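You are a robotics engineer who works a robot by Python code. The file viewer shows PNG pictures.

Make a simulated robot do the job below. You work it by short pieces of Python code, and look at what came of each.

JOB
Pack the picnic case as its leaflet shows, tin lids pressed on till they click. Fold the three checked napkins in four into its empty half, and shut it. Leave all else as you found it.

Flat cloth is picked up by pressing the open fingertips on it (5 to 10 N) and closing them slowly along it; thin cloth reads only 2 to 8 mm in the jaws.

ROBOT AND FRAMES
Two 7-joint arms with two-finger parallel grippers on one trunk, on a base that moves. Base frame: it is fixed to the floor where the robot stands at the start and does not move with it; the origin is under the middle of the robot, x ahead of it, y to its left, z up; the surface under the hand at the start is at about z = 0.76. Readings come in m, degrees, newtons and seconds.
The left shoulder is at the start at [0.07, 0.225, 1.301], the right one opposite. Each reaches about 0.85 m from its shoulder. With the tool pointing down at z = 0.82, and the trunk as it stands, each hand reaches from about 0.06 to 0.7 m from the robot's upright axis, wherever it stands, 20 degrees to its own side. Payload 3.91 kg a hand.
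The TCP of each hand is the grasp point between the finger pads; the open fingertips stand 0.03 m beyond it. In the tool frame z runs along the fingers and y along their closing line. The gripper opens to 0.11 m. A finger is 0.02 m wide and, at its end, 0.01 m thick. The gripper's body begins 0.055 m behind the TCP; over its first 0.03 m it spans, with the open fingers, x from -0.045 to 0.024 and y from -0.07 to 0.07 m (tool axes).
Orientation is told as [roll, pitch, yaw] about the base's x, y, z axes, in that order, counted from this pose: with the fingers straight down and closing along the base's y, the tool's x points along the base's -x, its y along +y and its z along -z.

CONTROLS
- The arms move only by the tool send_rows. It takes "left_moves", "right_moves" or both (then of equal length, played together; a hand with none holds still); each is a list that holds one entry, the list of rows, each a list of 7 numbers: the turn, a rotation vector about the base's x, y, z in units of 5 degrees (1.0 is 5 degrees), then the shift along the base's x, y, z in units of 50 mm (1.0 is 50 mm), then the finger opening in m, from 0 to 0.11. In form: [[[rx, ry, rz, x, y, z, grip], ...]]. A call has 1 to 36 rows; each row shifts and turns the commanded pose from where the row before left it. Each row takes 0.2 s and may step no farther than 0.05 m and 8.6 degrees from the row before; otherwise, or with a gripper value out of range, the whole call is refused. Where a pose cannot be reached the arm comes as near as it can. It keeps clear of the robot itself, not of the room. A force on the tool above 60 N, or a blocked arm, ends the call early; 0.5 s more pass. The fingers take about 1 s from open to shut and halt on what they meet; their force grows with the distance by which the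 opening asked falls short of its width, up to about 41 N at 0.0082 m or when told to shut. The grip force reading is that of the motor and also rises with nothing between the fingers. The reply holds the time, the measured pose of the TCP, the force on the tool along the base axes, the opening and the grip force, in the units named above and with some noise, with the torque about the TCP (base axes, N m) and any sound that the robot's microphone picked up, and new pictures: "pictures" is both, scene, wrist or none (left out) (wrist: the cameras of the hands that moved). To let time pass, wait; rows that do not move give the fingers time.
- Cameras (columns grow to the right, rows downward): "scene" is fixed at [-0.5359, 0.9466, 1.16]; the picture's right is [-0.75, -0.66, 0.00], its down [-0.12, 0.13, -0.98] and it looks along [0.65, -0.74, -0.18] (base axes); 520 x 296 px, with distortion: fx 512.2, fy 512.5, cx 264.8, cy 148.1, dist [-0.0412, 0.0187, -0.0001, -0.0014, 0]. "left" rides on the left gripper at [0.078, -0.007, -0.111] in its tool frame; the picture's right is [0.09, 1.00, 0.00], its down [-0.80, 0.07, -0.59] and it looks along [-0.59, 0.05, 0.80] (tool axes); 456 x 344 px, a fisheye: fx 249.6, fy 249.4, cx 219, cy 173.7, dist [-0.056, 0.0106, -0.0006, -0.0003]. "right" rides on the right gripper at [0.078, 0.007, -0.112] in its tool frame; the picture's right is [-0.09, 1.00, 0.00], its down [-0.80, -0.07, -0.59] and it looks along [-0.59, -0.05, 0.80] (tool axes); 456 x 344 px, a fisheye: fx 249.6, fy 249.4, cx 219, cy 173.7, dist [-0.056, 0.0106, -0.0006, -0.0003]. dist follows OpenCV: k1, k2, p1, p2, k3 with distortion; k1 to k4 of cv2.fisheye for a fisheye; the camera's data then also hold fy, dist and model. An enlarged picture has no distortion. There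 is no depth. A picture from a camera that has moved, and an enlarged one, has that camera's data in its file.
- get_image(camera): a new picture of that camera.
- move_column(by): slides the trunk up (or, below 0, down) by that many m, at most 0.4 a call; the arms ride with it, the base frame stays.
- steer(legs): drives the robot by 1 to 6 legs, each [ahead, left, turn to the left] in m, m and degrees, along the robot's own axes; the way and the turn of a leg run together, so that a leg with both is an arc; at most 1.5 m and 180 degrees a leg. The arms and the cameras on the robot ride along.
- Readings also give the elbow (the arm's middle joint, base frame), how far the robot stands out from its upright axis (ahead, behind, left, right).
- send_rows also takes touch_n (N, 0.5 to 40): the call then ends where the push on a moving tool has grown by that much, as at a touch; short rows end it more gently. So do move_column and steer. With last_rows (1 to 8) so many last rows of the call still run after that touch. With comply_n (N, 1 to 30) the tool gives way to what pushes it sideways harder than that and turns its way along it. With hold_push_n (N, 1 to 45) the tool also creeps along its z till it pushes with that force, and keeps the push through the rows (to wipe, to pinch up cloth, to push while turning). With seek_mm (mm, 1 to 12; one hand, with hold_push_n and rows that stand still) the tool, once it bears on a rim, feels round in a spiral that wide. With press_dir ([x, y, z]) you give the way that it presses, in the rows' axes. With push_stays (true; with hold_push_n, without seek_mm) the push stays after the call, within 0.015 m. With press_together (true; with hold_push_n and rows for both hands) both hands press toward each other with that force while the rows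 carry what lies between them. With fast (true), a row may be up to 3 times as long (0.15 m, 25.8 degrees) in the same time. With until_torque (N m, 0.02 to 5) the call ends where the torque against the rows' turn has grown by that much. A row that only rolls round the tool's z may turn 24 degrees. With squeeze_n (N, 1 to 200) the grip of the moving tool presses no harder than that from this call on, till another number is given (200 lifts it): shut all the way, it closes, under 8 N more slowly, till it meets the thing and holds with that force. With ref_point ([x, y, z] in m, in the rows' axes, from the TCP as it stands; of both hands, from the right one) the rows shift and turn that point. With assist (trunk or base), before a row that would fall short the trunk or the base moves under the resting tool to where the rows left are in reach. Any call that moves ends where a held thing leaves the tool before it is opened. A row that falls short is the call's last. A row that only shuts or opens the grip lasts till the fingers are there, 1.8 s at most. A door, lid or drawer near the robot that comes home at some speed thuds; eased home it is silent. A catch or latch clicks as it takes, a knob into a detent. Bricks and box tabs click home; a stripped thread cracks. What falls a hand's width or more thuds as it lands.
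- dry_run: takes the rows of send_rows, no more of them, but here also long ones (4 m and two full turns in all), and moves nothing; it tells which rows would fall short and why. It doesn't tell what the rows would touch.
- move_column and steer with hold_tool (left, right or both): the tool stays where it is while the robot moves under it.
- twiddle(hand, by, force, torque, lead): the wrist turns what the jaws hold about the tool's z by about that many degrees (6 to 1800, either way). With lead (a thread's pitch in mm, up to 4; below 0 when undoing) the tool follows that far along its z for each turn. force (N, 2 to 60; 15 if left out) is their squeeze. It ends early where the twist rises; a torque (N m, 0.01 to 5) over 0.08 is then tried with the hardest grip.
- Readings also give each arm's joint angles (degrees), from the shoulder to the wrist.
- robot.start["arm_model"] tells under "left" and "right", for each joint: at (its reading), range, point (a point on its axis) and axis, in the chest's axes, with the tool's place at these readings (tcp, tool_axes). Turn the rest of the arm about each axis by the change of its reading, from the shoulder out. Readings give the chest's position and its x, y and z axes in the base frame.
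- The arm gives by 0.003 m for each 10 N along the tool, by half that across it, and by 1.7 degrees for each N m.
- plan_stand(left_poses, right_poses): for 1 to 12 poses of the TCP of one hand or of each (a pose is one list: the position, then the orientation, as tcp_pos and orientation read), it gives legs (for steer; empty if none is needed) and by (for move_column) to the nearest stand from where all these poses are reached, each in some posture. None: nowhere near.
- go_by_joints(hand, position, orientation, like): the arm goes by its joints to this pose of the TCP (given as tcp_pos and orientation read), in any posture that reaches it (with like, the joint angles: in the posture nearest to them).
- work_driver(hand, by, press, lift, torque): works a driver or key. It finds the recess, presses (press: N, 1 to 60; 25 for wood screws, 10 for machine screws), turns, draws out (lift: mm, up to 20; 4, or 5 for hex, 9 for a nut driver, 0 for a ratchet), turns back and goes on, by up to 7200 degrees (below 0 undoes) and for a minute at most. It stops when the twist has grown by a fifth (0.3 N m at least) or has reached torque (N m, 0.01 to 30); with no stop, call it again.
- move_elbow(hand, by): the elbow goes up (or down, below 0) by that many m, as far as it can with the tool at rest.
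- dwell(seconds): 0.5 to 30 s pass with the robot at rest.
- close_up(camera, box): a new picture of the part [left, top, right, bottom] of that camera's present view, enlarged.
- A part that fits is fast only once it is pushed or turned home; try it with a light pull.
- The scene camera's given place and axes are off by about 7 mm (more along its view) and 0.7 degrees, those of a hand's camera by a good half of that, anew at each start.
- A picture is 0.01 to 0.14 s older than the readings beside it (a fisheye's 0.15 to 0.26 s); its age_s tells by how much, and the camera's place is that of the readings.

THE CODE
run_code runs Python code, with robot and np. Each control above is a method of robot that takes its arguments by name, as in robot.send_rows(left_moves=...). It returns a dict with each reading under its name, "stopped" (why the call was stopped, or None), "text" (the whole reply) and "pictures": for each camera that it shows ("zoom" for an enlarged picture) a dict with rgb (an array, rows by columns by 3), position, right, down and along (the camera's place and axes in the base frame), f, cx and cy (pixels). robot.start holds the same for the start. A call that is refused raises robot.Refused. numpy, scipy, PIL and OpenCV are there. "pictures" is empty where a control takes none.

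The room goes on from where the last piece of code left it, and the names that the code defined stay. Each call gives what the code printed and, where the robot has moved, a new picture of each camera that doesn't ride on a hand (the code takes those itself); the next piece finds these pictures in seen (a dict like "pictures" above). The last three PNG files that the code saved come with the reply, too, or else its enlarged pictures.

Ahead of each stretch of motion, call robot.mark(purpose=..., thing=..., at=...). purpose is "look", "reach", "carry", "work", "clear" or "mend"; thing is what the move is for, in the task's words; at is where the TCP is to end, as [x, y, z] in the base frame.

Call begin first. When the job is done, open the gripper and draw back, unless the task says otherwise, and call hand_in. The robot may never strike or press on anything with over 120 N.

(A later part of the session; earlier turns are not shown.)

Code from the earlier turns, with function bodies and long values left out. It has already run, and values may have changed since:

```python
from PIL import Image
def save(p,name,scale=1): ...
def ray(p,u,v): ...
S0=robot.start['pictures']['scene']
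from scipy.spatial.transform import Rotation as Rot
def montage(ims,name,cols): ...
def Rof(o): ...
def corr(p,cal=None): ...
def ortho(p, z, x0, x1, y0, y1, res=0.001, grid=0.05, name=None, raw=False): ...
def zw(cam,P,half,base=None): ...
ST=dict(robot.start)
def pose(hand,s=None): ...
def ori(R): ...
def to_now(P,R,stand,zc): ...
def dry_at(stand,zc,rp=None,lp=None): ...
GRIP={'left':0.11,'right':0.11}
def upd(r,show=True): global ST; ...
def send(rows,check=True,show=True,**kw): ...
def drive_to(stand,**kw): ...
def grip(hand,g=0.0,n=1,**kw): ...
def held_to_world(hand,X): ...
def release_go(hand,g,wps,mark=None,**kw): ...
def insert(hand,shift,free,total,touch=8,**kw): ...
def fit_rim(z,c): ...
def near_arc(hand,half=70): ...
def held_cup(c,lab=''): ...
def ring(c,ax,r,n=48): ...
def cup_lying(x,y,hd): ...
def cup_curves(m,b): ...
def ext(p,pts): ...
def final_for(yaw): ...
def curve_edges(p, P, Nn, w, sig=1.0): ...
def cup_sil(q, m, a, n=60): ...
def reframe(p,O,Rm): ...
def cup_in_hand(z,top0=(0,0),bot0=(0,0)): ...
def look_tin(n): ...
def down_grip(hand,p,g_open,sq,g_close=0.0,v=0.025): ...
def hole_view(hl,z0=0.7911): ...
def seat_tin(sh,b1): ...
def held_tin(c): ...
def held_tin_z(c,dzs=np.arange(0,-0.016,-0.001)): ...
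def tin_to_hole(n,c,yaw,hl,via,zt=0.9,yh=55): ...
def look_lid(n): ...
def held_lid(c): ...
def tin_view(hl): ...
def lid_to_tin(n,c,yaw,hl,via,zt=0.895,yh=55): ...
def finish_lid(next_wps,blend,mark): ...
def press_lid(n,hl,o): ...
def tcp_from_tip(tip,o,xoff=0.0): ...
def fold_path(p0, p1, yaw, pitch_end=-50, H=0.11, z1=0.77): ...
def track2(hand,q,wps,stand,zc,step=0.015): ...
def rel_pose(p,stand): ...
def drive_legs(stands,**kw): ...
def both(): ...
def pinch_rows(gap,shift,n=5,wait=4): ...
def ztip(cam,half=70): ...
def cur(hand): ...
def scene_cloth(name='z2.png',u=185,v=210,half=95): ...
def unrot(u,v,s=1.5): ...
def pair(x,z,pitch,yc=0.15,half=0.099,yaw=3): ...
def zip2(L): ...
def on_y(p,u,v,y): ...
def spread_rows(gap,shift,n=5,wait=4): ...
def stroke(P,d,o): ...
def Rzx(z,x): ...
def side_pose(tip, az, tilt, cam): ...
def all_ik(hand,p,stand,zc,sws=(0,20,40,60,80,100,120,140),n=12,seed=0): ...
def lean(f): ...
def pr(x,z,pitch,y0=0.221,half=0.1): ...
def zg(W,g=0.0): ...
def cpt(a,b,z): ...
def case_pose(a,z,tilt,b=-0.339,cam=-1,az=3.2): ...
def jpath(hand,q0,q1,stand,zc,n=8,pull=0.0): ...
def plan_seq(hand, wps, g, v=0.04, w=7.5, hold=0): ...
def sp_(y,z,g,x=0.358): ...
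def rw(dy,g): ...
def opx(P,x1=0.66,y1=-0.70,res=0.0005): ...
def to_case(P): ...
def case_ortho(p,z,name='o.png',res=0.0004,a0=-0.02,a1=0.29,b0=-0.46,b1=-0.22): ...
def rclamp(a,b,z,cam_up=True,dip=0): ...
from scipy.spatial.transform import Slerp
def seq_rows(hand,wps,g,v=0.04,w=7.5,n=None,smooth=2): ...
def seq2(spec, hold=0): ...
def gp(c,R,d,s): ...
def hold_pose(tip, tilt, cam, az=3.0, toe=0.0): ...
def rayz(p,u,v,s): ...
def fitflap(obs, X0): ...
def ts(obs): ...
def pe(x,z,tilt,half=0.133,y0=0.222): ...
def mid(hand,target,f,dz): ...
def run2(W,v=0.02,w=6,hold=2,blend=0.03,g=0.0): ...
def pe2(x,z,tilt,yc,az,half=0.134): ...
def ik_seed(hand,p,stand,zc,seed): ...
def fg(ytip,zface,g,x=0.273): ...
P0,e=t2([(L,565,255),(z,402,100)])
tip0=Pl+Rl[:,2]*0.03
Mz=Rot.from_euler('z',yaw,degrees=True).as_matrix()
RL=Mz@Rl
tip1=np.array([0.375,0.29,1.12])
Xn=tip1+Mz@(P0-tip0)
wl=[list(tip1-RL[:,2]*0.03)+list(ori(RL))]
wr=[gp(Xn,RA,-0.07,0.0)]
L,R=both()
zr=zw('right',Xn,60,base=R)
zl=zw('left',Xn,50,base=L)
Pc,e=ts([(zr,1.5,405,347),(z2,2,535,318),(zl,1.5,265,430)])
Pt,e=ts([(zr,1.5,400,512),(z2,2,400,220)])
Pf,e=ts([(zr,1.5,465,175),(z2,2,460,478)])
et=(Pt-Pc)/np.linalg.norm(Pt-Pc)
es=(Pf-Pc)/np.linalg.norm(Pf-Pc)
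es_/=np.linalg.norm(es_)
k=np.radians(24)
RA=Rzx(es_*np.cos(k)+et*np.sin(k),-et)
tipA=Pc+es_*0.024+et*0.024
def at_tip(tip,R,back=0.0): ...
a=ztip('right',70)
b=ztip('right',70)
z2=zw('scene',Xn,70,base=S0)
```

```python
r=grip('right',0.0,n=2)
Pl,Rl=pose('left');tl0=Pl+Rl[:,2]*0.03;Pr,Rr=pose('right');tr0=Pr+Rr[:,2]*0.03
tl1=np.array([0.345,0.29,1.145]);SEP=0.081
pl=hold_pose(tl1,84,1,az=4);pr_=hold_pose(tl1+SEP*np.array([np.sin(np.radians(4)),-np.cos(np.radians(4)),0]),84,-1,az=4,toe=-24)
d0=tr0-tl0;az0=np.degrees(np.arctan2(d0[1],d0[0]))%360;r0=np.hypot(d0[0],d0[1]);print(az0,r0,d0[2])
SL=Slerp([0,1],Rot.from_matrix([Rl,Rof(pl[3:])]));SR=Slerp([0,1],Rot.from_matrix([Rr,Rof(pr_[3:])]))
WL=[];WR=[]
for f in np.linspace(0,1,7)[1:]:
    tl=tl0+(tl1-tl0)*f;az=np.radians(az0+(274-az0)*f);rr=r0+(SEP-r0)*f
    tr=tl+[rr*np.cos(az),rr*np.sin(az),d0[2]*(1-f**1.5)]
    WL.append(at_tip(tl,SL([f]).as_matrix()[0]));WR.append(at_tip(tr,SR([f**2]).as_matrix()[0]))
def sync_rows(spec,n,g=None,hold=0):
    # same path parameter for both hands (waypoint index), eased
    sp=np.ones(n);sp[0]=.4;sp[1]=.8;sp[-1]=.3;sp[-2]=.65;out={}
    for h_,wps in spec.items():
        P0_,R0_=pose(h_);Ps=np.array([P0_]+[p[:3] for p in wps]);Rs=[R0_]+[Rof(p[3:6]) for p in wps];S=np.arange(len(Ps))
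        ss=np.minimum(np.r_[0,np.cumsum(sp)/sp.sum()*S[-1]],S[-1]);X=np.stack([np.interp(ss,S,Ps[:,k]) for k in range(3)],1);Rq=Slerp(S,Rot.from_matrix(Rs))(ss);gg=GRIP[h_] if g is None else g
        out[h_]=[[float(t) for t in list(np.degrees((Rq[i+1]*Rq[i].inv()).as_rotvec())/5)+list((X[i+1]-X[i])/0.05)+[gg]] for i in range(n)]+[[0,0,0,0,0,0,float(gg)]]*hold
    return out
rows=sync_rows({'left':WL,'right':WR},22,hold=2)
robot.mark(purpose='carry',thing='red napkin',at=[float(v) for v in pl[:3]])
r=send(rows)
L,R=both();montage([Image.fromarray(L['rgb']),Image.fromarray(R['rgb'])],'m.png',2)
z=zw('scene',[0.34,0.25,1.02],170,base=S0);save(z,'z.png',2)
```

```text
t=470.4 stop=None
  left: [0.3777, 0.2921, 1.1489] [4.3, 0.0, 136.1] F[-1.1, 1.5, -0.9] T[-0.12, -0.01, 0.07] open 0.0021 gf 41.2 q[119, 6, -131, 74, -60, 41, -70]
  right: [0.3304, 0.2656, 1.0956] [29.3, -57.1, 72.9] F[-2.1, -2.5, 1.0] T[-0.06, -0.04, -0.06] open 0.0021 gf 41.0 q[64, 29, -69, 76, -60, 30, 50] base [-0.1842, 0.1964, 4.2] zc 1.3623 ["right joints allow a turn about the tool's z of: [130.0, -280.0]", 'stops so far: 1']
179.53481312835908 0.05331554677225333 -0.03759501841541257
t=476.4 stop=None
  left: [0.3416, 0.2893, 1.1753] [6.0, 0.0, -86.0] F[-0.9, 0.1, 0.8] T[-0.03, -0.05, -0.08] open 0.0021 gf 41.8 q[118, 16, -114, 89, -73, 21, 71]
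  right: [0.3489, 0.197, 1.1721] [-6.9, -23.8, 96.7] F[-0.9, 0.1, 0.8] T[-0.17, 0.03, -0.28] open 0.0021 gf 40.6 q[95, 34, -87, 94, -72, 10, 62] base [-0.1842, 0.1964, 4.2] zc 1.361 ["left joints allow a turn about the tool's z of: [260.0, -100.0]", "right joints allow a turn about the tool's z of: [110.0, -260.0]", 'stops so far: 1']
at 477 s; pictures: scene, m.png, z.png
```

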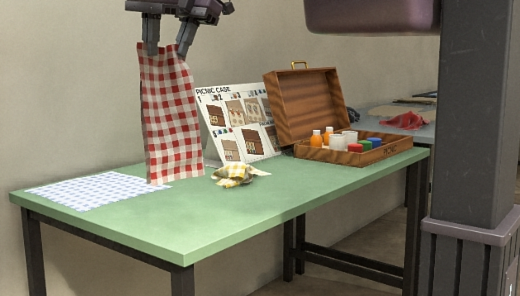

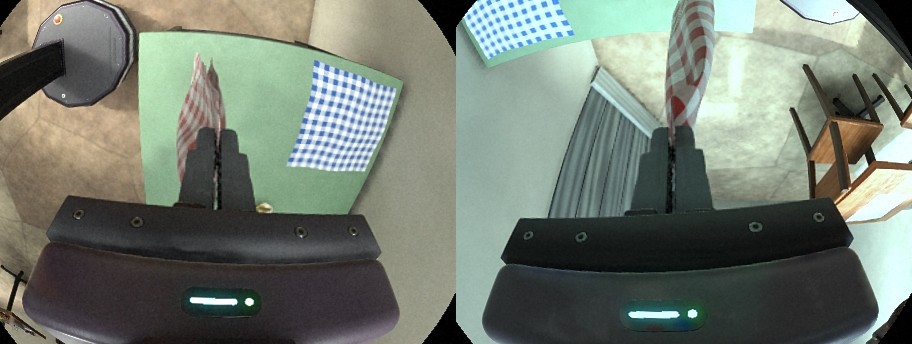

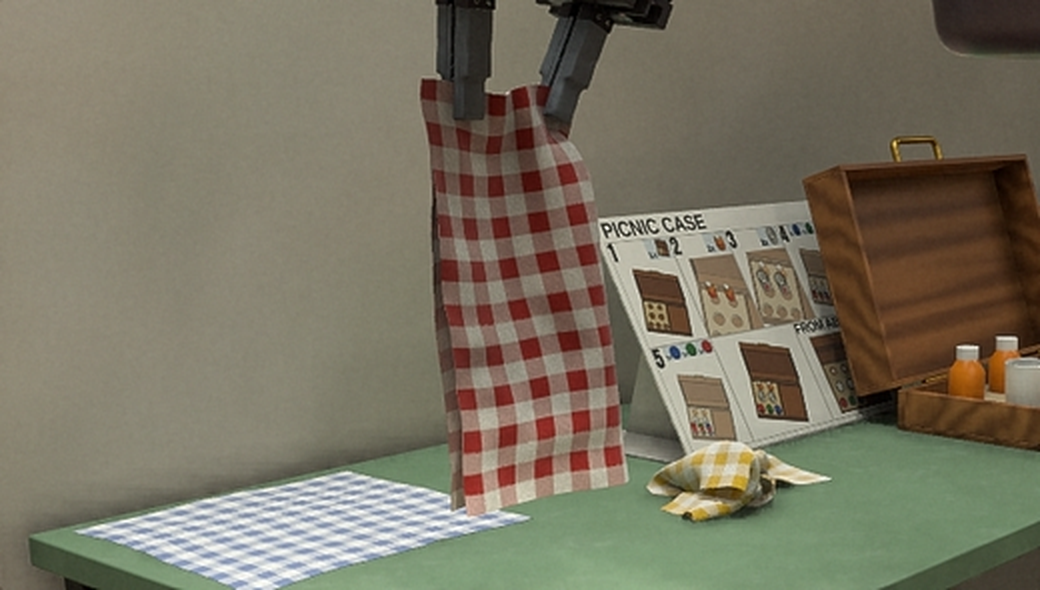

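```python
z2=zw('scene',[0.345,0.245,1.13],60,base=S0);save(z2,'z2.png',2)
a=ztip('right',60);save(a,'a.png',1.3)
def on_plane(p,u,v,s,P0,n):
    q=corr(p);w=ray(q,(u+.5)/s-.5,(v+.5)/s-.5);o=np.array(q['position']);return o+w*((np.array(P0)-o)@n)/(w@n)
n_=np.array([np.cos(np.radians(4)),np.sin(np.radians(4)),0])
for uv in[(421,80),(466,516),(627,482),(592,175)]: print(uv,np.round(on_plane(z,*uv,2,[0.345,0.29,1.145],n_),3))
```

```text
(421, 80) [0.343 0.322 1.171]
(466, 516) [0.344 0.301 0.871]
(627, 482) [0.356 0.138 0.863]
(592, 175) [0.354 0.167 1.103]
at 477 s; pictures: z2.png, a.png
```

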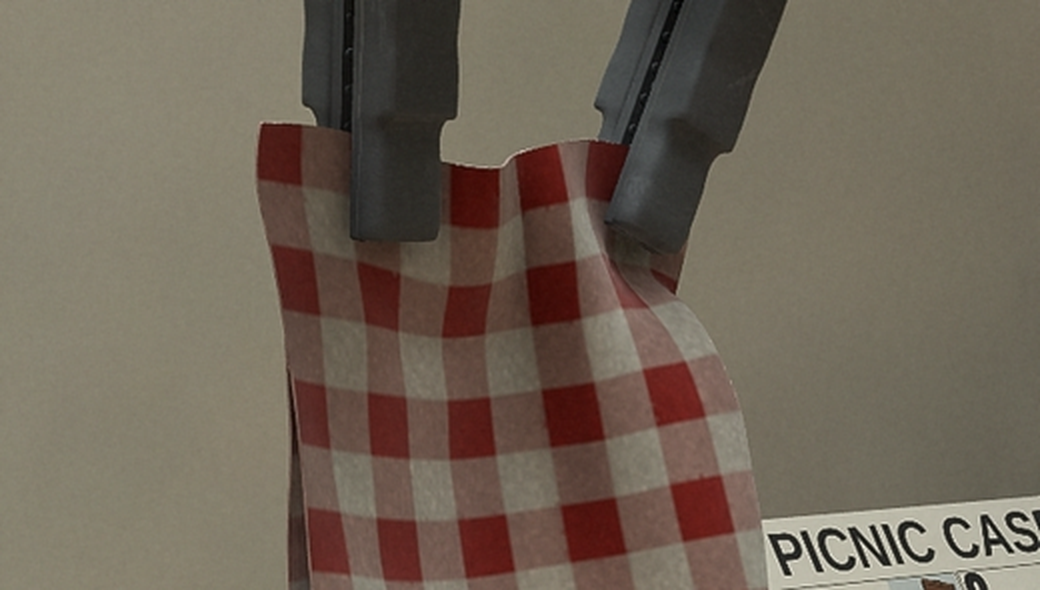

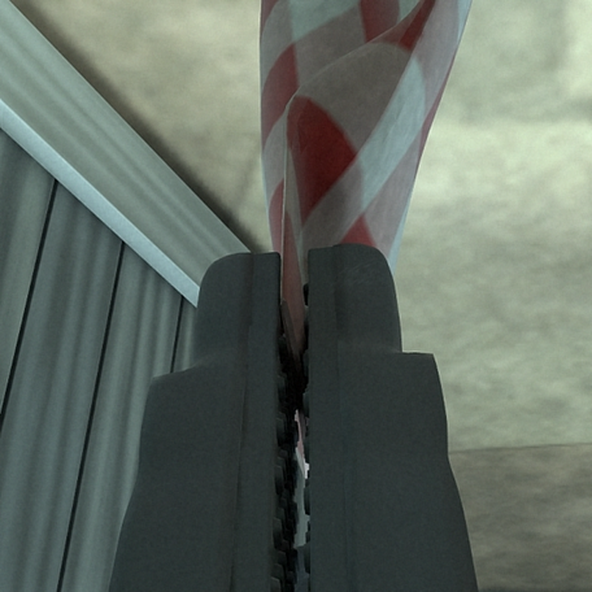

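```python
GEO=dict(sep=0.087,tl=7,tr=-14,dz=-0.003,bl=-0.299)
def cp2(a,z,tilt,db=0.0,az=3.2,G=GEO):
    t=np.radians(tilt);aa=np.radians(az);zt=np.array([np.cos(aa)*np.cos(t),np.sin(aa)*np.cos(t),-np.sin(t)]);lf=np.array([-np.sin(aa),np.cos(aa),0])
    c=np.array(cpt(a,G['bl']+db-G['sep']/2,z))
    return hold_pose(c-lf*G['sep']/2-zt*G['dz'],tilt,-1,az=az,toe=G['tr']),hold_pose(c+lf*G['sep']/2,tilt,1,az=az,toe=G['tl'])
CW=[(-0.04,1.06,74),(0.03,1.045,74),(0.09,1.015,74),(0.15,0.968,70),(0.2,0.922,64),(0.235,0.897,58),(0.215,0.872,52),(0.16,0.86,46),(0.115,0.828,42),(0.09,0.79,40)]
CS=(-0.14,-0.89,3.0);zc=ST['chest position'][2]
S_=cp2(0.03,1.145,78)
for i,h_ in((0,'right'),(1,'left')):
    q1_,e0,*_=track2(h_,np.array(ST[h_+'_joint angles']),[S_[i]],CS,zc)
    print(h_,np.round(q1_),e0,track2(h_,q1_,[S_[i]]+[cp2(*w)[i] for w in CW],CS,zc))
print(dry_at(CS,zc,[S_[0]]+[cp2(*w)[0] for w in CW],[S_[1]]+[cp2(*w)[1] for w in CW])['text'])
def now_pose(p,stand):
    P,R_=to_now(p[:3],Rof(p[3:]),stand,ST['chest position'][2]);return list(P)+list(ori(R_))
rows=sync_rows({'right':[now_pose(S_[0],CS)],'left':[now_pose(S_[1],CS)]},6,hold=3)
r=send(rows)
z=zw('scene',[0.34,0.22,1.02],170,base=S0);save(z,'z.png',2)
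```

```text
right [ 98.  37. -89. 103. -77.   3.  66.] 0 (array([  55.9395,   23.0443, -123.3587,   69.6783,   17.0134,  -33.1128,
         18.7849]), 0, 9, (1, np.int64(5)), 13)
left [ 116.   20. -110.   99.  -66.   12.   80.] 0 (array([  68.9203,    1.7883, -144.6309,   66.8541,   -5.6816,  -46.1373,
         60.3269]), 0, 2, (10, np.int64(3)), -3)
every row is in reach
t=478.4 stop=None
  left: [0.3175, 0.2588, 1.1738] [12.1, -7.0, -87.2] F[0.5, -3.1, 0.6] T[0.02, 0.1, -0.01] open 0.0021 gf 41.5 q[117, 22, -110, 101, -66, 12, 80]
  right: [0.3254, 0.1626, 1.1699] [-12.0, -13.8, 97.1] F[-0.4, 5.2, 0.2] T[-0.41, 0.21, -0.27] open 0.0021 gf 41.2 q[105, 36, -97, 105, -71, 6, 69] base [-0.1842, 0.1964, 4.2] zc 1.3624 ["left joints allow a turn about the tool's z of: [270.0, -100.0]", "right joints allow a turn about the tool's z of: [100.0, -260.0]", 'stops so far: 1']
at 479 s; pictures: scene, z.png
```

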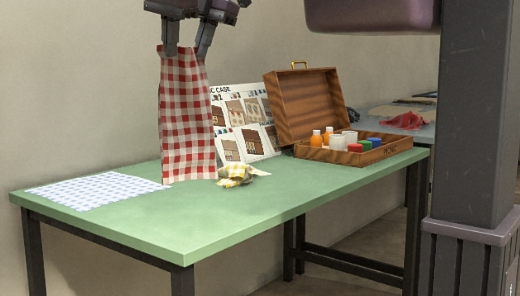

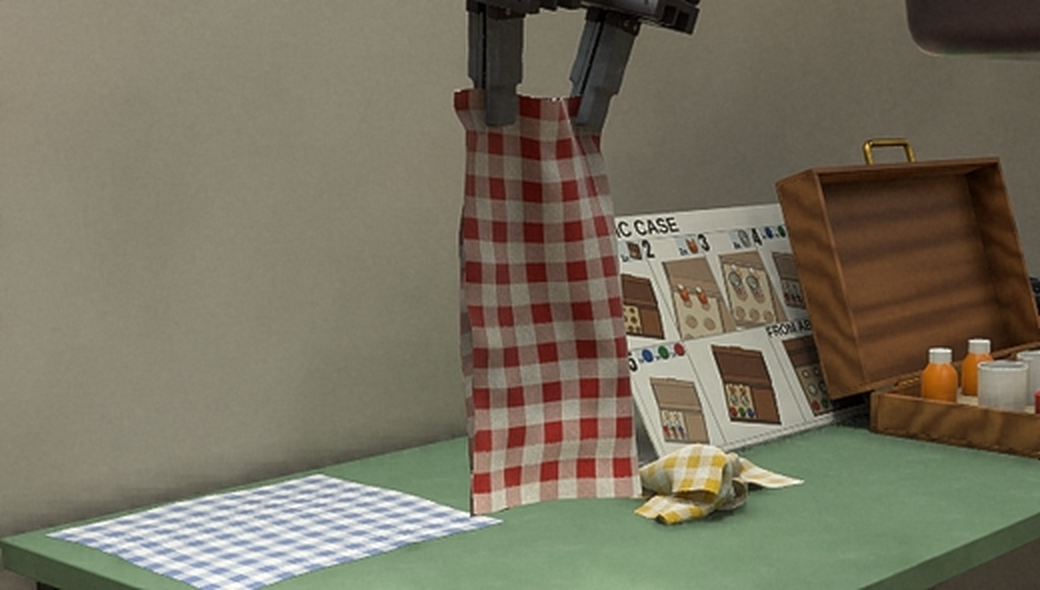

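```python
GEO['sep']=0.0845
robot.mark(purpose='carry',thing='red napkin',at=[float(v) for v in S_[1][:3]])
r=drive_to((-0.14,-0.91,3.0))
L,R=both();save(L,'L.png',1.5)
z=zw('scene',[0.37,-0.88,0.97],80,base=S0);save(z,'z.png',2)
for h_ in('left','right'):
    P,R_=pose(h_);print(h_,to_case(P+R_[:,2]*0.03))
```

```text
t=485.4 stop=None
  left: [0.3655, -0.8488, 1.174] [12.1, -7.1, -87.9] F[0.4, -3.3, -0.7] T[0.03, -0.05, -0.01] open 0.0021 gf 41.1 q[117, 22, -110, 101, -66, 12, 80]
  right: [0.3722, -0.9452, 1.1703] [-12.0, -13.8, 96.4] F[-1.3, 1.5, 0.9] T[0.12, -0.08, -0.21] open 0.0021 gf 40.6 q[105, 36, -97, 105, -71, 6, 69] base [-0.1385, -0.906, 3.5] zc 1.3625 ['stops so far: 1']
left [ 0.032 -0.31   1.145]
right [ 0.033 -0.396  1.142]
at 486 s; pictures: scene, L.png, z.png
```

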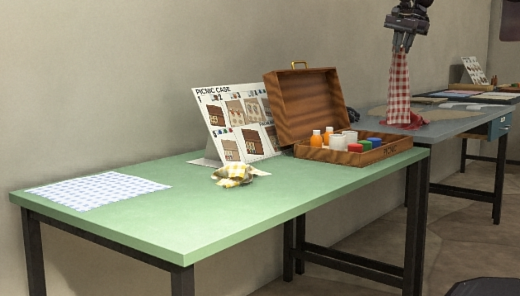

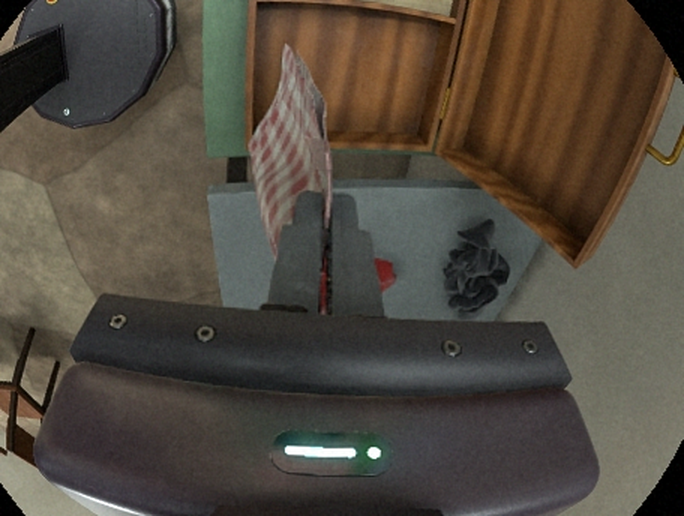

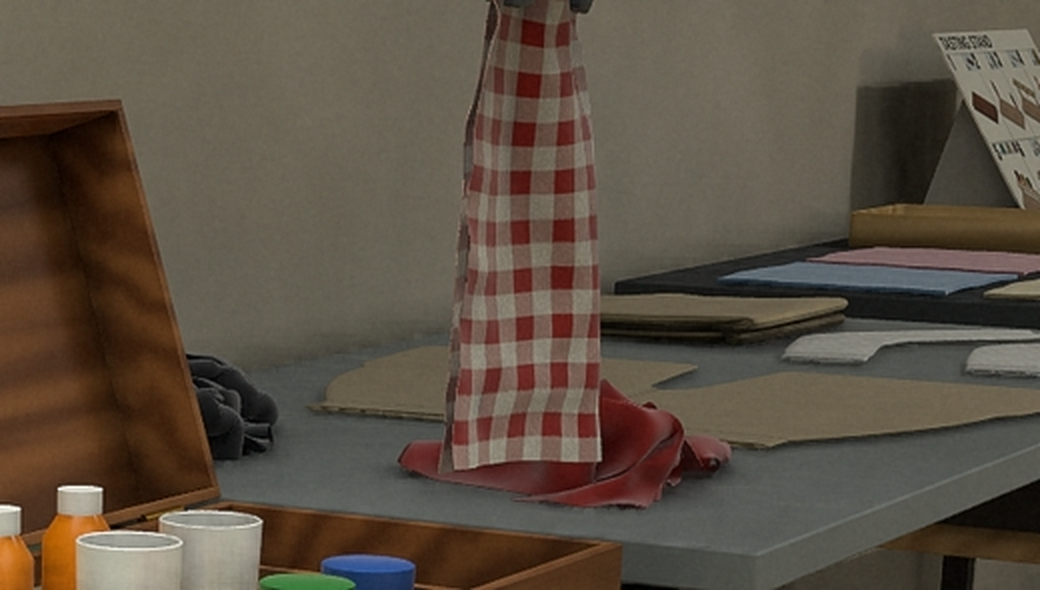

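```python
for a_,b_ in[((287,45),(454,471)),((250,146),(600,460))]:
    P,e=ts([(L,1.5,*a_),(z,2,*b_)]);print(to_case(P),e)
```

```text
[ 0.042 -0.287  0.872] [0.0001 0.0001]
[ 0.004 -0.413  0.867] [0.0009 0.0009]
at 486 s; pictures: none, as the robot has not moved
```

```python
robot.mark(purpose='work',thing='red napkin',at=[float(v) for v in cp2(0.23,0.897,58)[1][:3]])
r=run2([cp2(-0.035,1.115,76),cp2(-0.04,1.062,74),cp2(0.03,1.05,74),cp2(0.09,1.018,74),cp2(0.15,0.97,70),cp2(0.2,0.925,64),cp2(0.228,0.90,58)],v=0.02,blend=0.03)
L,R=both();montage([Image.fromarray(L['rgb']),Image.fromarray(R['rgb'])],'m.png',2)
z=zw('scene',[0.45,-0.88,0.86],55,base=S0);save(z,'z.png',2)
montage([case_ortho(L,0.772,None,res=0.0005),case_ortho(R,0.772,None,res=0.0005)],'o.png',2)
```

```text
t=491.7 stop=None
  left: [0.551, -0.8287, 0.9255] [32.1, -5.8, -90.6] F[-1.5, -0.2, 0.4] T[-0.03, -0.1, 0.11] open 0.0021 gf 41.0 q[80, 5, -122, 50, -32, -9, 50]
  right: [0.5587, -0.9229, 0.9221] [-32.8, -11.7, 100.7] F[-2.6, 1.1, 2.3] T[-0.12, -0.03, -0.22] open 0.0021 gf 40.4 q[76, 13, -114, 52, -27, -7, 39] base [-0.1386, -0.906, 3.5] zc 1.3634 ["left joints allow a turn about the tool's z of: [240.0, -250.0]", "right joints allow a turn about the tool's z of: [250.0, -240.0]", 'stops so far: 1']
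at 492 s; pictures: scene, m.png, z.png, o.png
```

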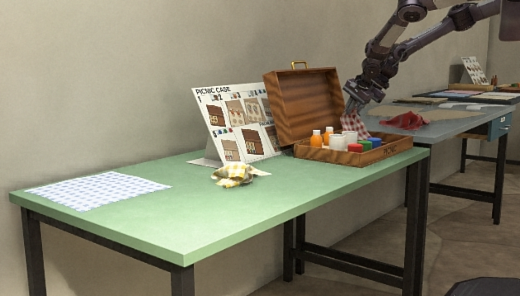

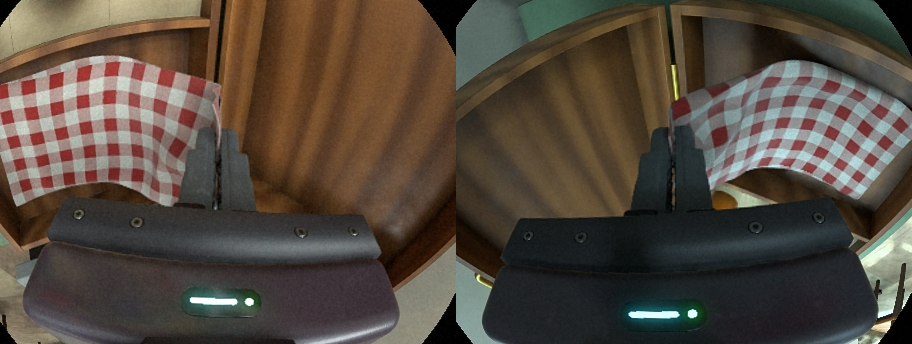

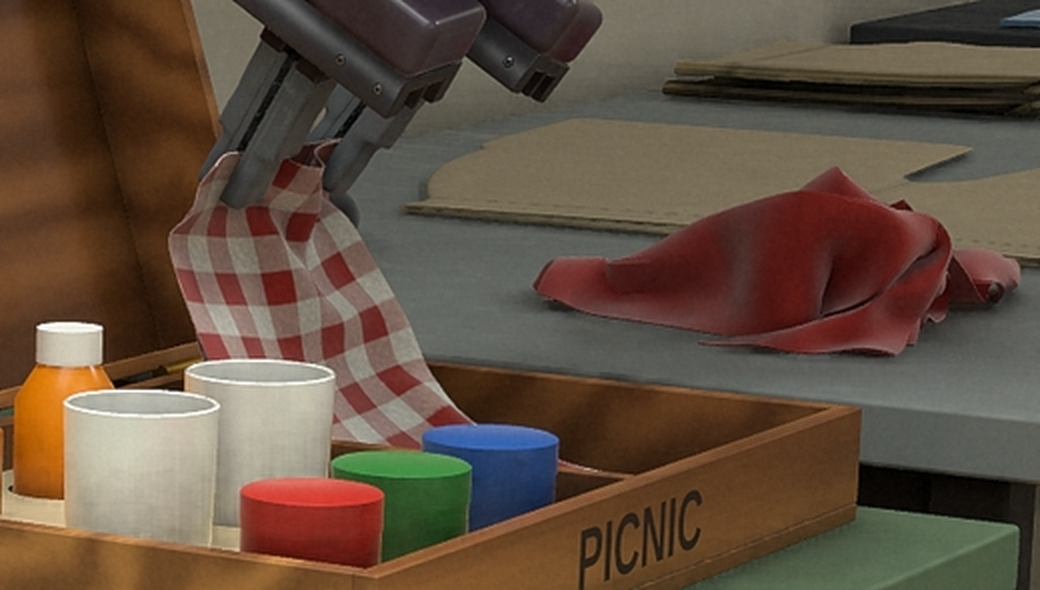

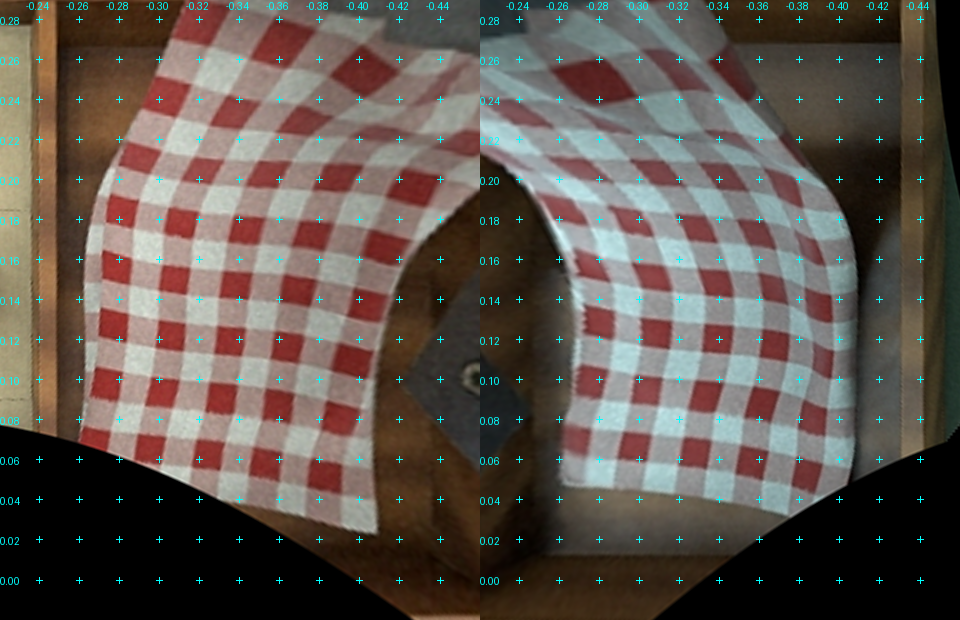

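```python
r=run2([cp2(0.21,0.872,52,db=0.002),cp2(0.155,0.866,48,db=0.003,az=2),cp2(0.10,0.838,50,db=0.003,az=0),cp2(0.066,0.802,56,db=0.003,az=-2)],v=0.016,blend=0.025)
L,R=both();montage([Image.fromarray(L['rgb']),Image.fromarray(R['rgb'])],'m.png',2)
z=zw('scene',[0.42,-0.88,0.83],45,base=S0);save(z,'z.png',2)
montage([case_ortho(L,0.774,None,res=0.0005),case_ortho(R,0.774,None,res=0.0005)],'o.png',2)
```

```text
t=496.0 stop=None
  left: [0.3928, -0.8316, 0.8273] [34.4, -5.8, -95.9] F[-0.3, 0.2, -0.1] T[-0.04, -0.08, 0.05] open 0.0021 gf 41.0 q[69, 18, -125, 77, -16, -33, 42]
  right: [0.3915, -0.9273, 0.8239] [-35.1, -11.5, 96.2] F[-0.3, 1.1, 0.3] T[0.0, 0.08, -0.15] open 0.0021 gf 40.5 q[65, 23, -121, 79, -11, -35, 42] base [-0.1386, -0.906, 3.5] zc 1.3627 ["left joints allow a turn about the tool's z of: [230.0, -260.0]", "right joints allow a turn about the tool's z of: [250.0, -240.0]", 'stops so far: 1']
at 496 s; pictures: scene, m.png, z.png, o.png
```

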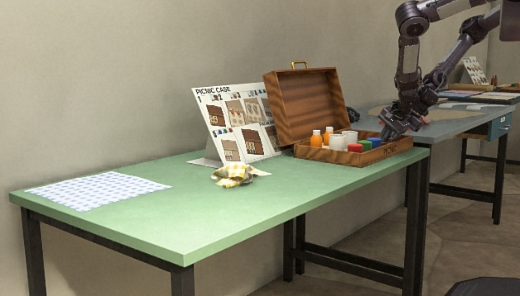

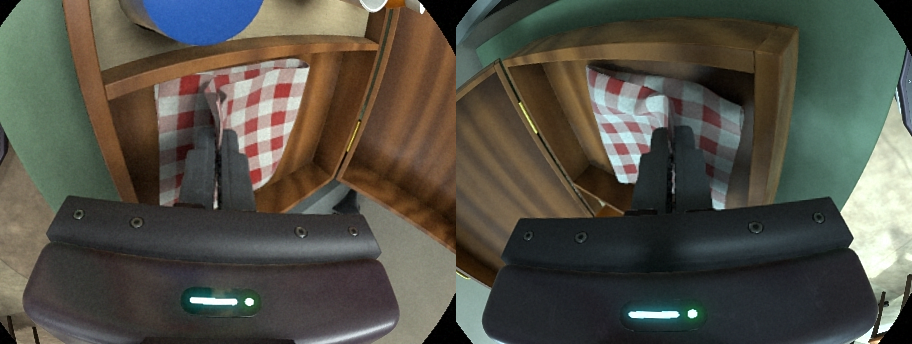

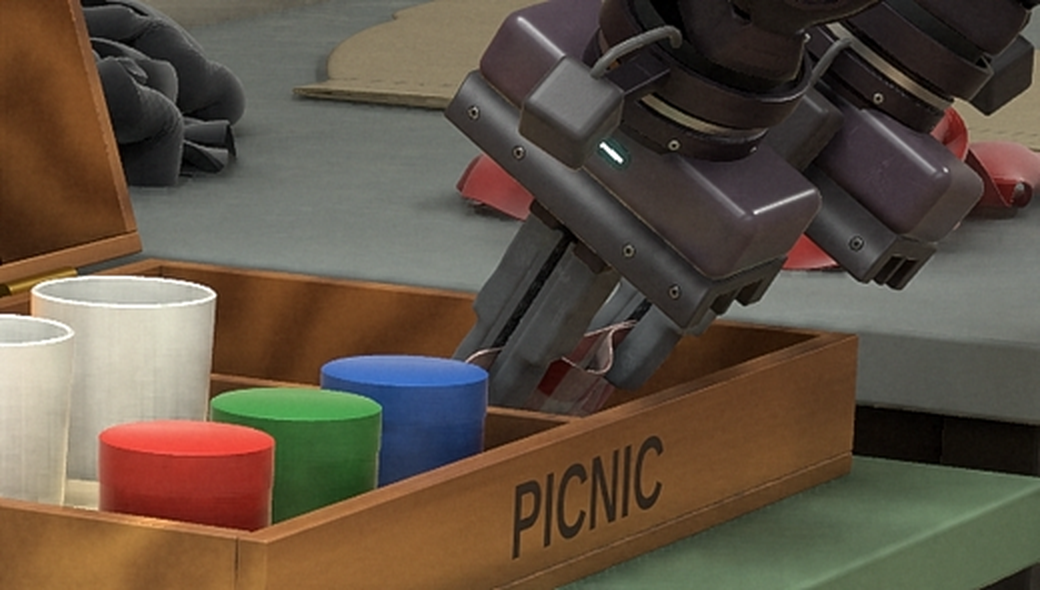

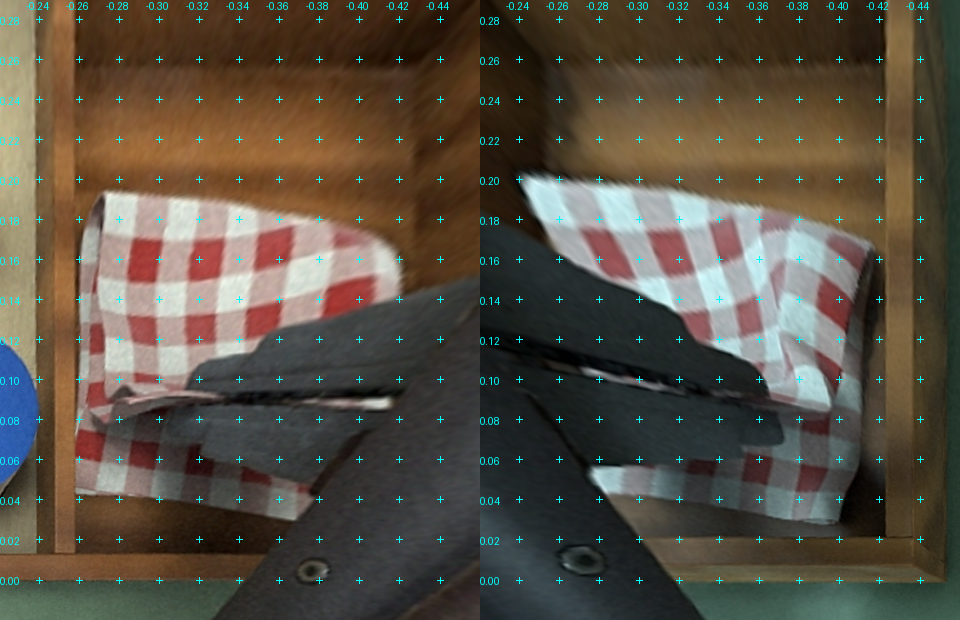

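```python
r=run2([cp2(0.059,0.789,56,db=0.003,az=-3)],v=0.008,hold=0)
robot.mark(purpose='clear',thing='red napkin',at=[float(v) for v in cp2(0.02,0.90,60)[1][:3]])
r=send({'left':[[0,0,0,0,0,0,0.013]]*2,'right':[[0,0,0,0,0,0,0.013]]*2},check=False)
G2=dict(GEO);G2['sep']=0.12;G2['bl']=-0.282
r=run2([cp2(0.039,0.816,56,db=0.003,az=-3),cp2(0.025,0.89,62,db=0.003,az=0,G=G2)],v=0.016,g=0.014,blend=0.02)
L,R=both();montage([Image.fromarray(L['rgb']),Image.fromarray(R['rgb'])],'m.png',2)
zl=zw('left',cpt(0.10,-0.335,0.78),75,base=L);save(zl,'a.png',2)
montage([case_ortho(L,0.776,None,res=0.0005),case_ortho(R,0.776,None,res=0.0005)],'o.png',2)
```

```text
t=496.9 stop=None
  left: [0.3863, -0.832, 0.8137] [34.3, -5.9, -96.7] F[1.0, -0.5, -0.6] T[0.1, 0.02, 0.23] open 0.0021 gf 40.8 q[68, 18, -126, 76, -13, -33, 40]
  right: [0.3833, -0.9276, 0.8103] [-34.6, -11.9, 94.6] F[-3.0, -0.3, 0.6] T[-0.11, -0.17, -0.13] open 0.0021 gf 40.9 q[63, 22, -121, 78, -10, -36, 42] base [-0.1386, -0.906, 3.5] zc 1.3628 ["left joints allow a turn about the tool's z of: [230.0, -260.0]", "right joints allow a turn about the tool's z of: [250.0, -240.0]", 'stops so far: 1']
t=502.3 stop=None
  left: [0.386, -0.832, 0.8132] [34.3, -5.9, -96.7] F[0.6, -0.6, -0.8] T[0.12, -0.02, 0.23] open 0.0133 gf 0.1 q[67, 18, -126, 76, -14, -32, 40]
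  right: [0.383, -0.9274, 0.8105] [-34.6, -11.9, 94.6] F[-2.3, -0.5, 0.6] T[-0.13, -0.1, -0.11] open 0.0133 gf 0.0 q[63, 22, -121, 78, -10, -36, 42] base [-0.1386, -0.906, 3.5] zc 1.3627 ["left joints allow a turn about the tool's z of: [230.0, -260.0]", "right joints allow a turn about the tool's z of: [250.0, -240.0]", 'stops so far: 1']
t=504.7 stop=None
  left: [0.3526, -0.8172, 0.9163] [28.4, -6.3, -93.6] F[-1.1, -0.2, 0.7] T[0.07, -0.15, 0.05] open 0.0133 gf 0.0 q[77, 30, -115, 99, -36, -36, 51]
  right: [0.3541, -0.948, 0.9132] [-28.8, -12.0, 96.8] F[0.9, 1.8, -1.8] T[-0.06, 0.02, -0.23] open 0.0133 gf 0.0 q[73, 36, -113, 101, -30, -36, 48] base [-0.1386, -0.906, 3.5] zc 1.3632 ["left joints allow a turn about the tool's z of: [250.0, -270.0]", "right joints allow a turn about the tool's z of: [260.0, -240.0]", 'stops so far: 1']
at 505 s; pictures: scene, m.png, a.png, o.png
```

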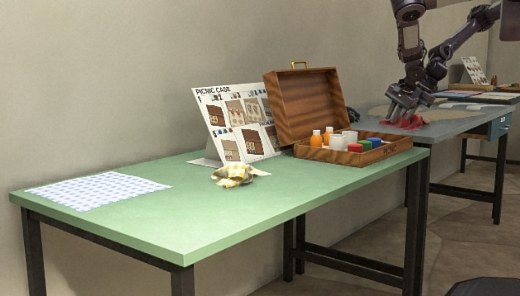

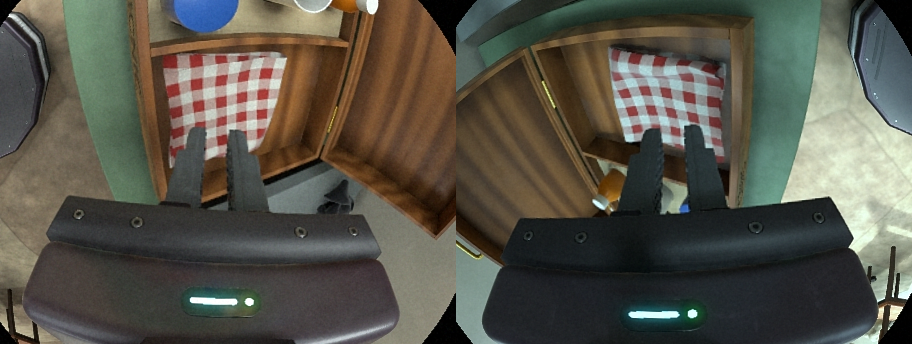

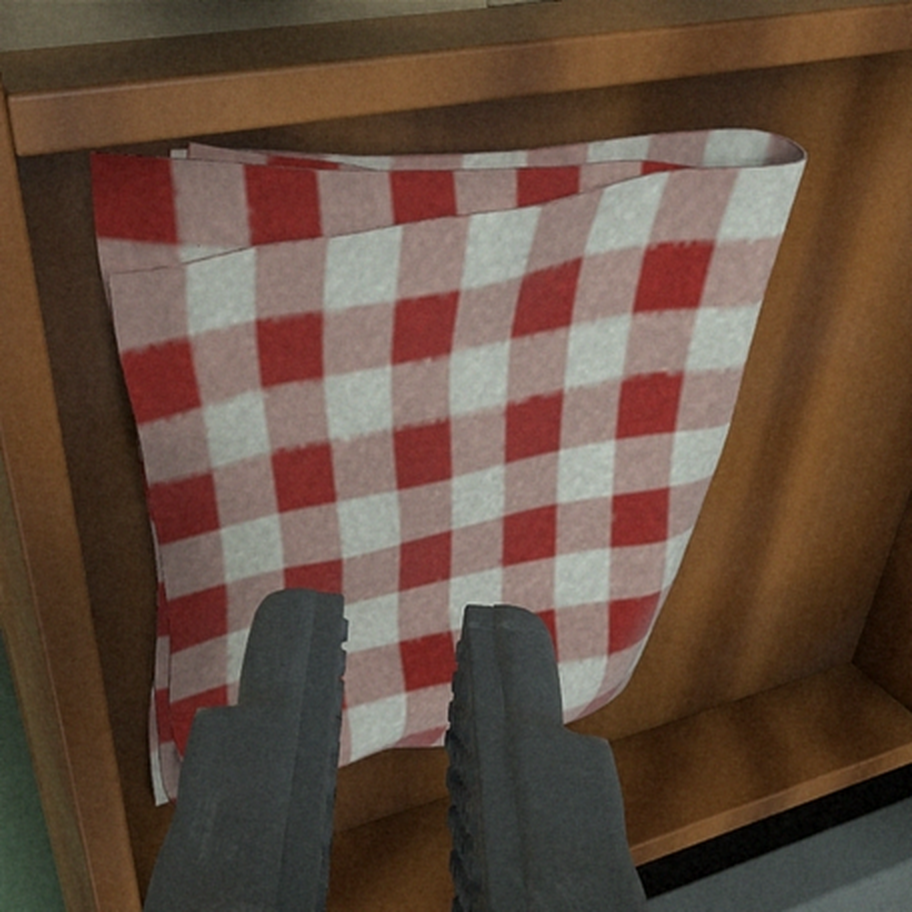

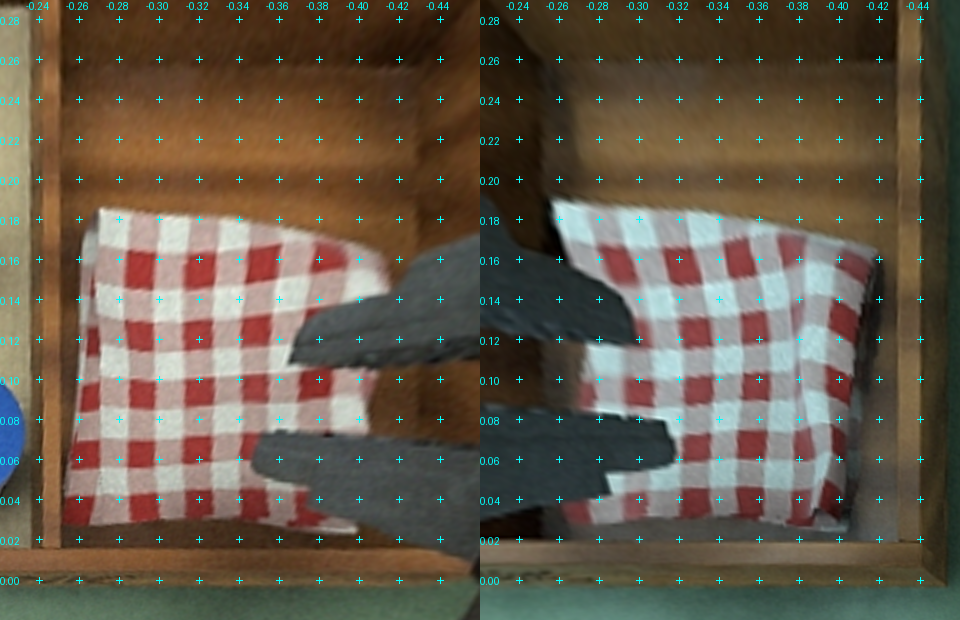

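```python
BS=(-0.06,0.15,3.0)
def press_pair(xl,yl,z,tilt=55,sep=0.24):
    return hold_pose([xl+sep*0.0523,yl-sep*0.9986,z],tilt,-1),hold_pose([xl,yl,z],tilt,1)
for zc_ in(1.22,1.27,1.32):
    P_=[press_pair(0.648,0.296,0.87),press_pair(0.648,0.296,0.767),press_pair(0.38,0.282,0.767)]
    out=[]
    for i,h_ in((0,'right'),(1,'left')):
        q1_,e0,*_=track2(h_,np.array(ST[h_+'_joint angles']),[P_[0][i],P_[1][i]],BS,zc_);out.append((np.round(q1_).astype(int).tolist(),e0))
    print(zc_,out,dry_at(BS,zc_,[p[0] for p in P_],[p[1] for p in P_])['text'])
# hook poses at the front edge
for zc_ in(1.22,1.27,1.32):
    P_=[press_pair(0.23,0.28,0.767),press_pair(0.17,0.29,0.80,30,0.272),press_pair(0.2,0.29,0.755,0,0.272),press_pair(0.2,0.29,0.85,20,0.272),press_pair(0.2,0.33,1.09,68,0.272)]
    print(zc_,dry_at((-0.21,0.19,3),zc_,[p[0] for p in P_],[p[1] for p in P_])['text'])
print(ST['stands out'])
```

```text
1.22 [([76, 18, -111, 55, -35, -19, 37], 0), ([77, 13, -113, 53, -36, -19, 40], 0)] every row is in reach
1.27 [([70, 13, -113, 45, -29, -16, 35], 0), ([71, 8, -115, 42, -30, -16, 38], 0)] every row is in reach
1.32 [([63, 4, -115, 27, -24, -10, 32], 0), ([62, -1, -117, 22, -25, -9, 34], 0)] every row is in reach
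1.22 left hand would fall short: row 5 (row 5: the arm would meet the robot's body; short by 0.218 m and 40.0 degrees; another posture of the arm reaches the last pose; with assist the robot looks for a place from which the rows are in reach)
right hand would fall short: row 5 (row 5: joint 4 at its end (1 is at the shoulder); short by 0.175 m and 32.0 degrees; another posture of the arm reaches the last pose; with assist the robot looks for a place from which the rows are in reach)
1.27 left hand would fall short: row 5 (row 5: joint 6 at its end (1 is at the shoulder); short by 0.045 m and 8.0 degrees; another posture of the arm reaches the last pose; with assist the robot looks for a place from which the rows are in reach)
right hand would fall short: row 5 (row 5: joint 4, 6 at its end (1 is at the shoulder); short by 0.049 m and 9.0 degrees; another posture of the arm reaches the last pose; with assist the robot looks for a place from which the rows are in reach)
1.32 left hand would fall short: row 5 (row 5: the arm would meet the robot's body; short by 0.136 m and 25.0 degrees; another posture of the arm reaches the last pose; with assist the robot looks for a place from which the rows are in reach)
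right hand would fall short: row 5 (row 5: joint 6 at its end (1 is at the shoulder); short by 0.015 m and 3.0 degrees; another posture of the arm reaches the last pose; with assist the robot looks for a place from which the rows are in reach)
[0.52, 0.26, 0.44, 0.46]
at 505 s; pictures: scene
```

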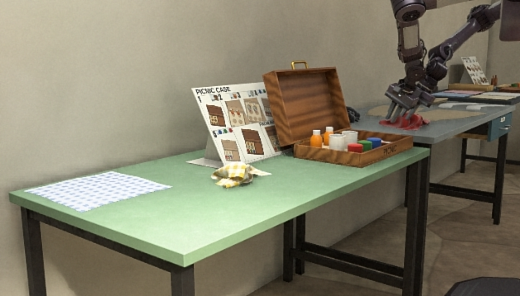

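```python
robot.mark(purpose='reach',thing='blue napkin',at=[0.63,0.296,0.79])
r=drive_to((-0.07,0.14,3.0))
P_=press_pair(0.645,0.296,0.767+0.08+0.035)
r=send(sync_rows({'right':[P_[0]],'left':[P_[1]]},9,g=0.0,hold=1))
r=upd(robot.move_column(by=-0.085))
L,R=both()
a=ortho(L,0.761,0.56,0.76,0.20,0.38,res=0.0004,grid=0.02);b=ortho(R,0.761,0.56,0.76,-0.02,0.16,res=0.0004,grid=0.02)
montage([a,b],'o.png',2);montage([Image.fromarray(L['rgb']),Image.fromarray(R['rgb'])],'m.png',2)
```

```text
t=510.1 stop=None
  left: [0.4037, 0.2246, 0.9162] [28.4, -6.3, -92.2] F[-0.5, -0.3, 1.6] T[0.11, -0.04, 0.1] open 0.0133 gf 0.0 q[77, 30, -115, 99, -36, -36, 51]
  right: [0.4091, 0.0938, 0.9135] [-28.8, -11.9, 98.2] F[0.0, -1.2, -0.2] T[0.25, 0.03, -0.07] open 0.0133 gf 0.0 q[73, 36, -113, 101, -30, -36, 48] base [-0.0851, 0.1195, 5.1] zc 1.3632 ['stops so far: 1']
t=513.0 stop=None
  left: [0.6278, 0.2946, 0.9065] [35.0, 0.0, -87.1] F[0.2, 0.1, 1.3] T[0.0, -0.05, -0.07] open 0.0 gf 30.2 q[73, 8, -113, 40, -31, -13, 34]
  right: [0.6408, 0.0541, 0.9057] [-34.9, 0.0, 93.2] F[-0.3, 2.7, 0.9] T[-0.38, 0.05, -0.32] open 0.0 gf 29.6 q[72, 12, -110, 44, -33, -17, 35] base [-0.0852, 0.119, 5.1] zc 1.3632 ["left joints allow a turn about the tool's z of: [230.0, -270.0]", "right joints allow a turn about the tool's z of: [270.0, -240.0]", 'stops so far: 1']
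t=514.6 stop=None
  left: [0.6274, 0.2946, 0.8225] [35.0, -0.1, -87.1] F[-0.5, -0.1, -0.3] T[0.08, -0.1, -0.04] open 0.0 gf 29.4 q[73, 8, -114, 40, -31, -12, 35]
  right: [0.6401, 0.0545, 0.8213] [-34.9, 0.0, 93.2] F[-0.1, 2.6, 2.5] T[-0.25, 0.13, -0.45] open 0.0 gf 30.2 q[73, 11, -112, 44, -33, -17, 36] base [-0.0852, 0.119, 5.1] zc 1.2785 ['stops so far: 1']
at 515 s; pictures: scene, o.png, m.png
```

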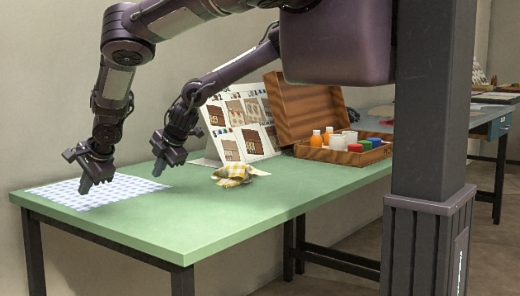

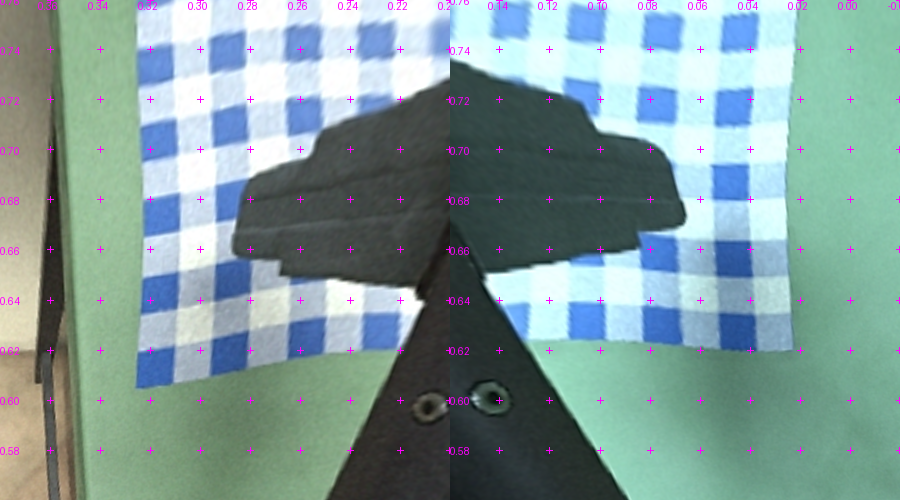

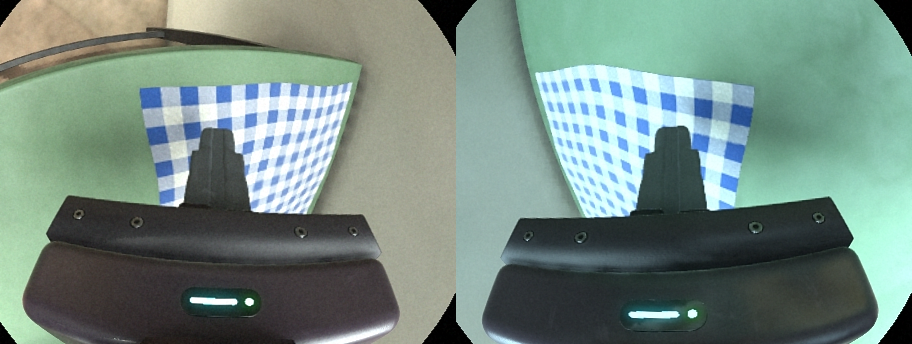

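```python
P_=press_pair(0.652,0.296,0.770)
r=send(sync_rows({'right':[P_[0]],'left':[P_[1]]},5,g=0.0))
robot.mark(purpose='carry',thing='blue napkin',at=[0.215,0.275,0.79])
Z=[[0,0,0,0,0,0,0.0]]*4
r=send({'left':Z,'right':Z},check=False,hold_push_n=5,press_dir=[0,0,-1],push_stays=True)
x,y,hd=ST['robot x, y, heading']
r=drive_to((x-0.13,y-0.007,hd))
z=scene_cloth('z2.png',u=130,v=200,half=120)
```

```text
t=516.8 stop=None
  left: [0.6354, 0.2944, 0.7935] [35.0, -0.1, -87.1] F[0.5, -1.4, 0.5] T[0.1, 0.01, 0.12] open 0.0 gf 29.8 q[68, 1, -115, 24, -28, -6, 31]
  right: [0.6478, 0.0548, 0.7941] [-34.9, 0.0, 93.2] F[0.0, 0.7, 1.2] T[-0.13, 0.21, -0.28] open 0.0 gf 30.0 q[68, 6, -112, 32, -30, -13, 33] base [-0.0852, 0.119, 5.1] zc 1.2785 ["left joints allow a turn about the tool's z of: [230.0, -280.0]", "right joints allow a turn about the tool's z of: [270.0, -230.0]", 'stops so far: 1']
t=518.0 stop=None
  left: [0.6358, 0.2946, 0.7909] [35.2, 0.0, -87.0] F[0.4, -1.3, 4.5] T[0.28, 0.09, 0.16] open 0.0 gf 29.7 q[67, -1, -115, 21, -28, -6, 31]
  right: [0.647, 0.0554, 0.7914] [-34.9, 0.0, 93.2] F[0.0, -2.1, 2.0] T[0.22, 0.24, -0.11] open 0.0 gf 30.5 q[68, 5, -112, 30, -30, -12, 33] base [-0.0852, 0.119, 5.1] zc 1.2785 ["left joints allow a turn about the tool's z of: [230.0, -280.0]", "right joints allow a turn about the tool's z of: [280.0, -230.0]", 'stops so far: 1']
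t=519.5 stop=None
  left: [0.5061, 0.2873, 0.7898] [34.8, 0.0, -87.1] F[-0.8, -1.6, 3.6] T[0.3, 0.1, 0.3] open 0.0 gf 30.1 q[67, -1, -115, 21, -28, -5, 31]
  right: [0.5183, 0.0485, 0.7902] [-34.9, 0.0, 93.1] F[-1.7, 1.3, 1.6] T[-0.15, 0.07, -0.22] open 0.0 gf 30.1 q[68, 5, -112, 30, -29, -12, 33] base [-0.2129, 0.1115, 5.1] zc 1.2785 ['stops so far: 1']
at 519 s; pictures: scene, z2.png
```

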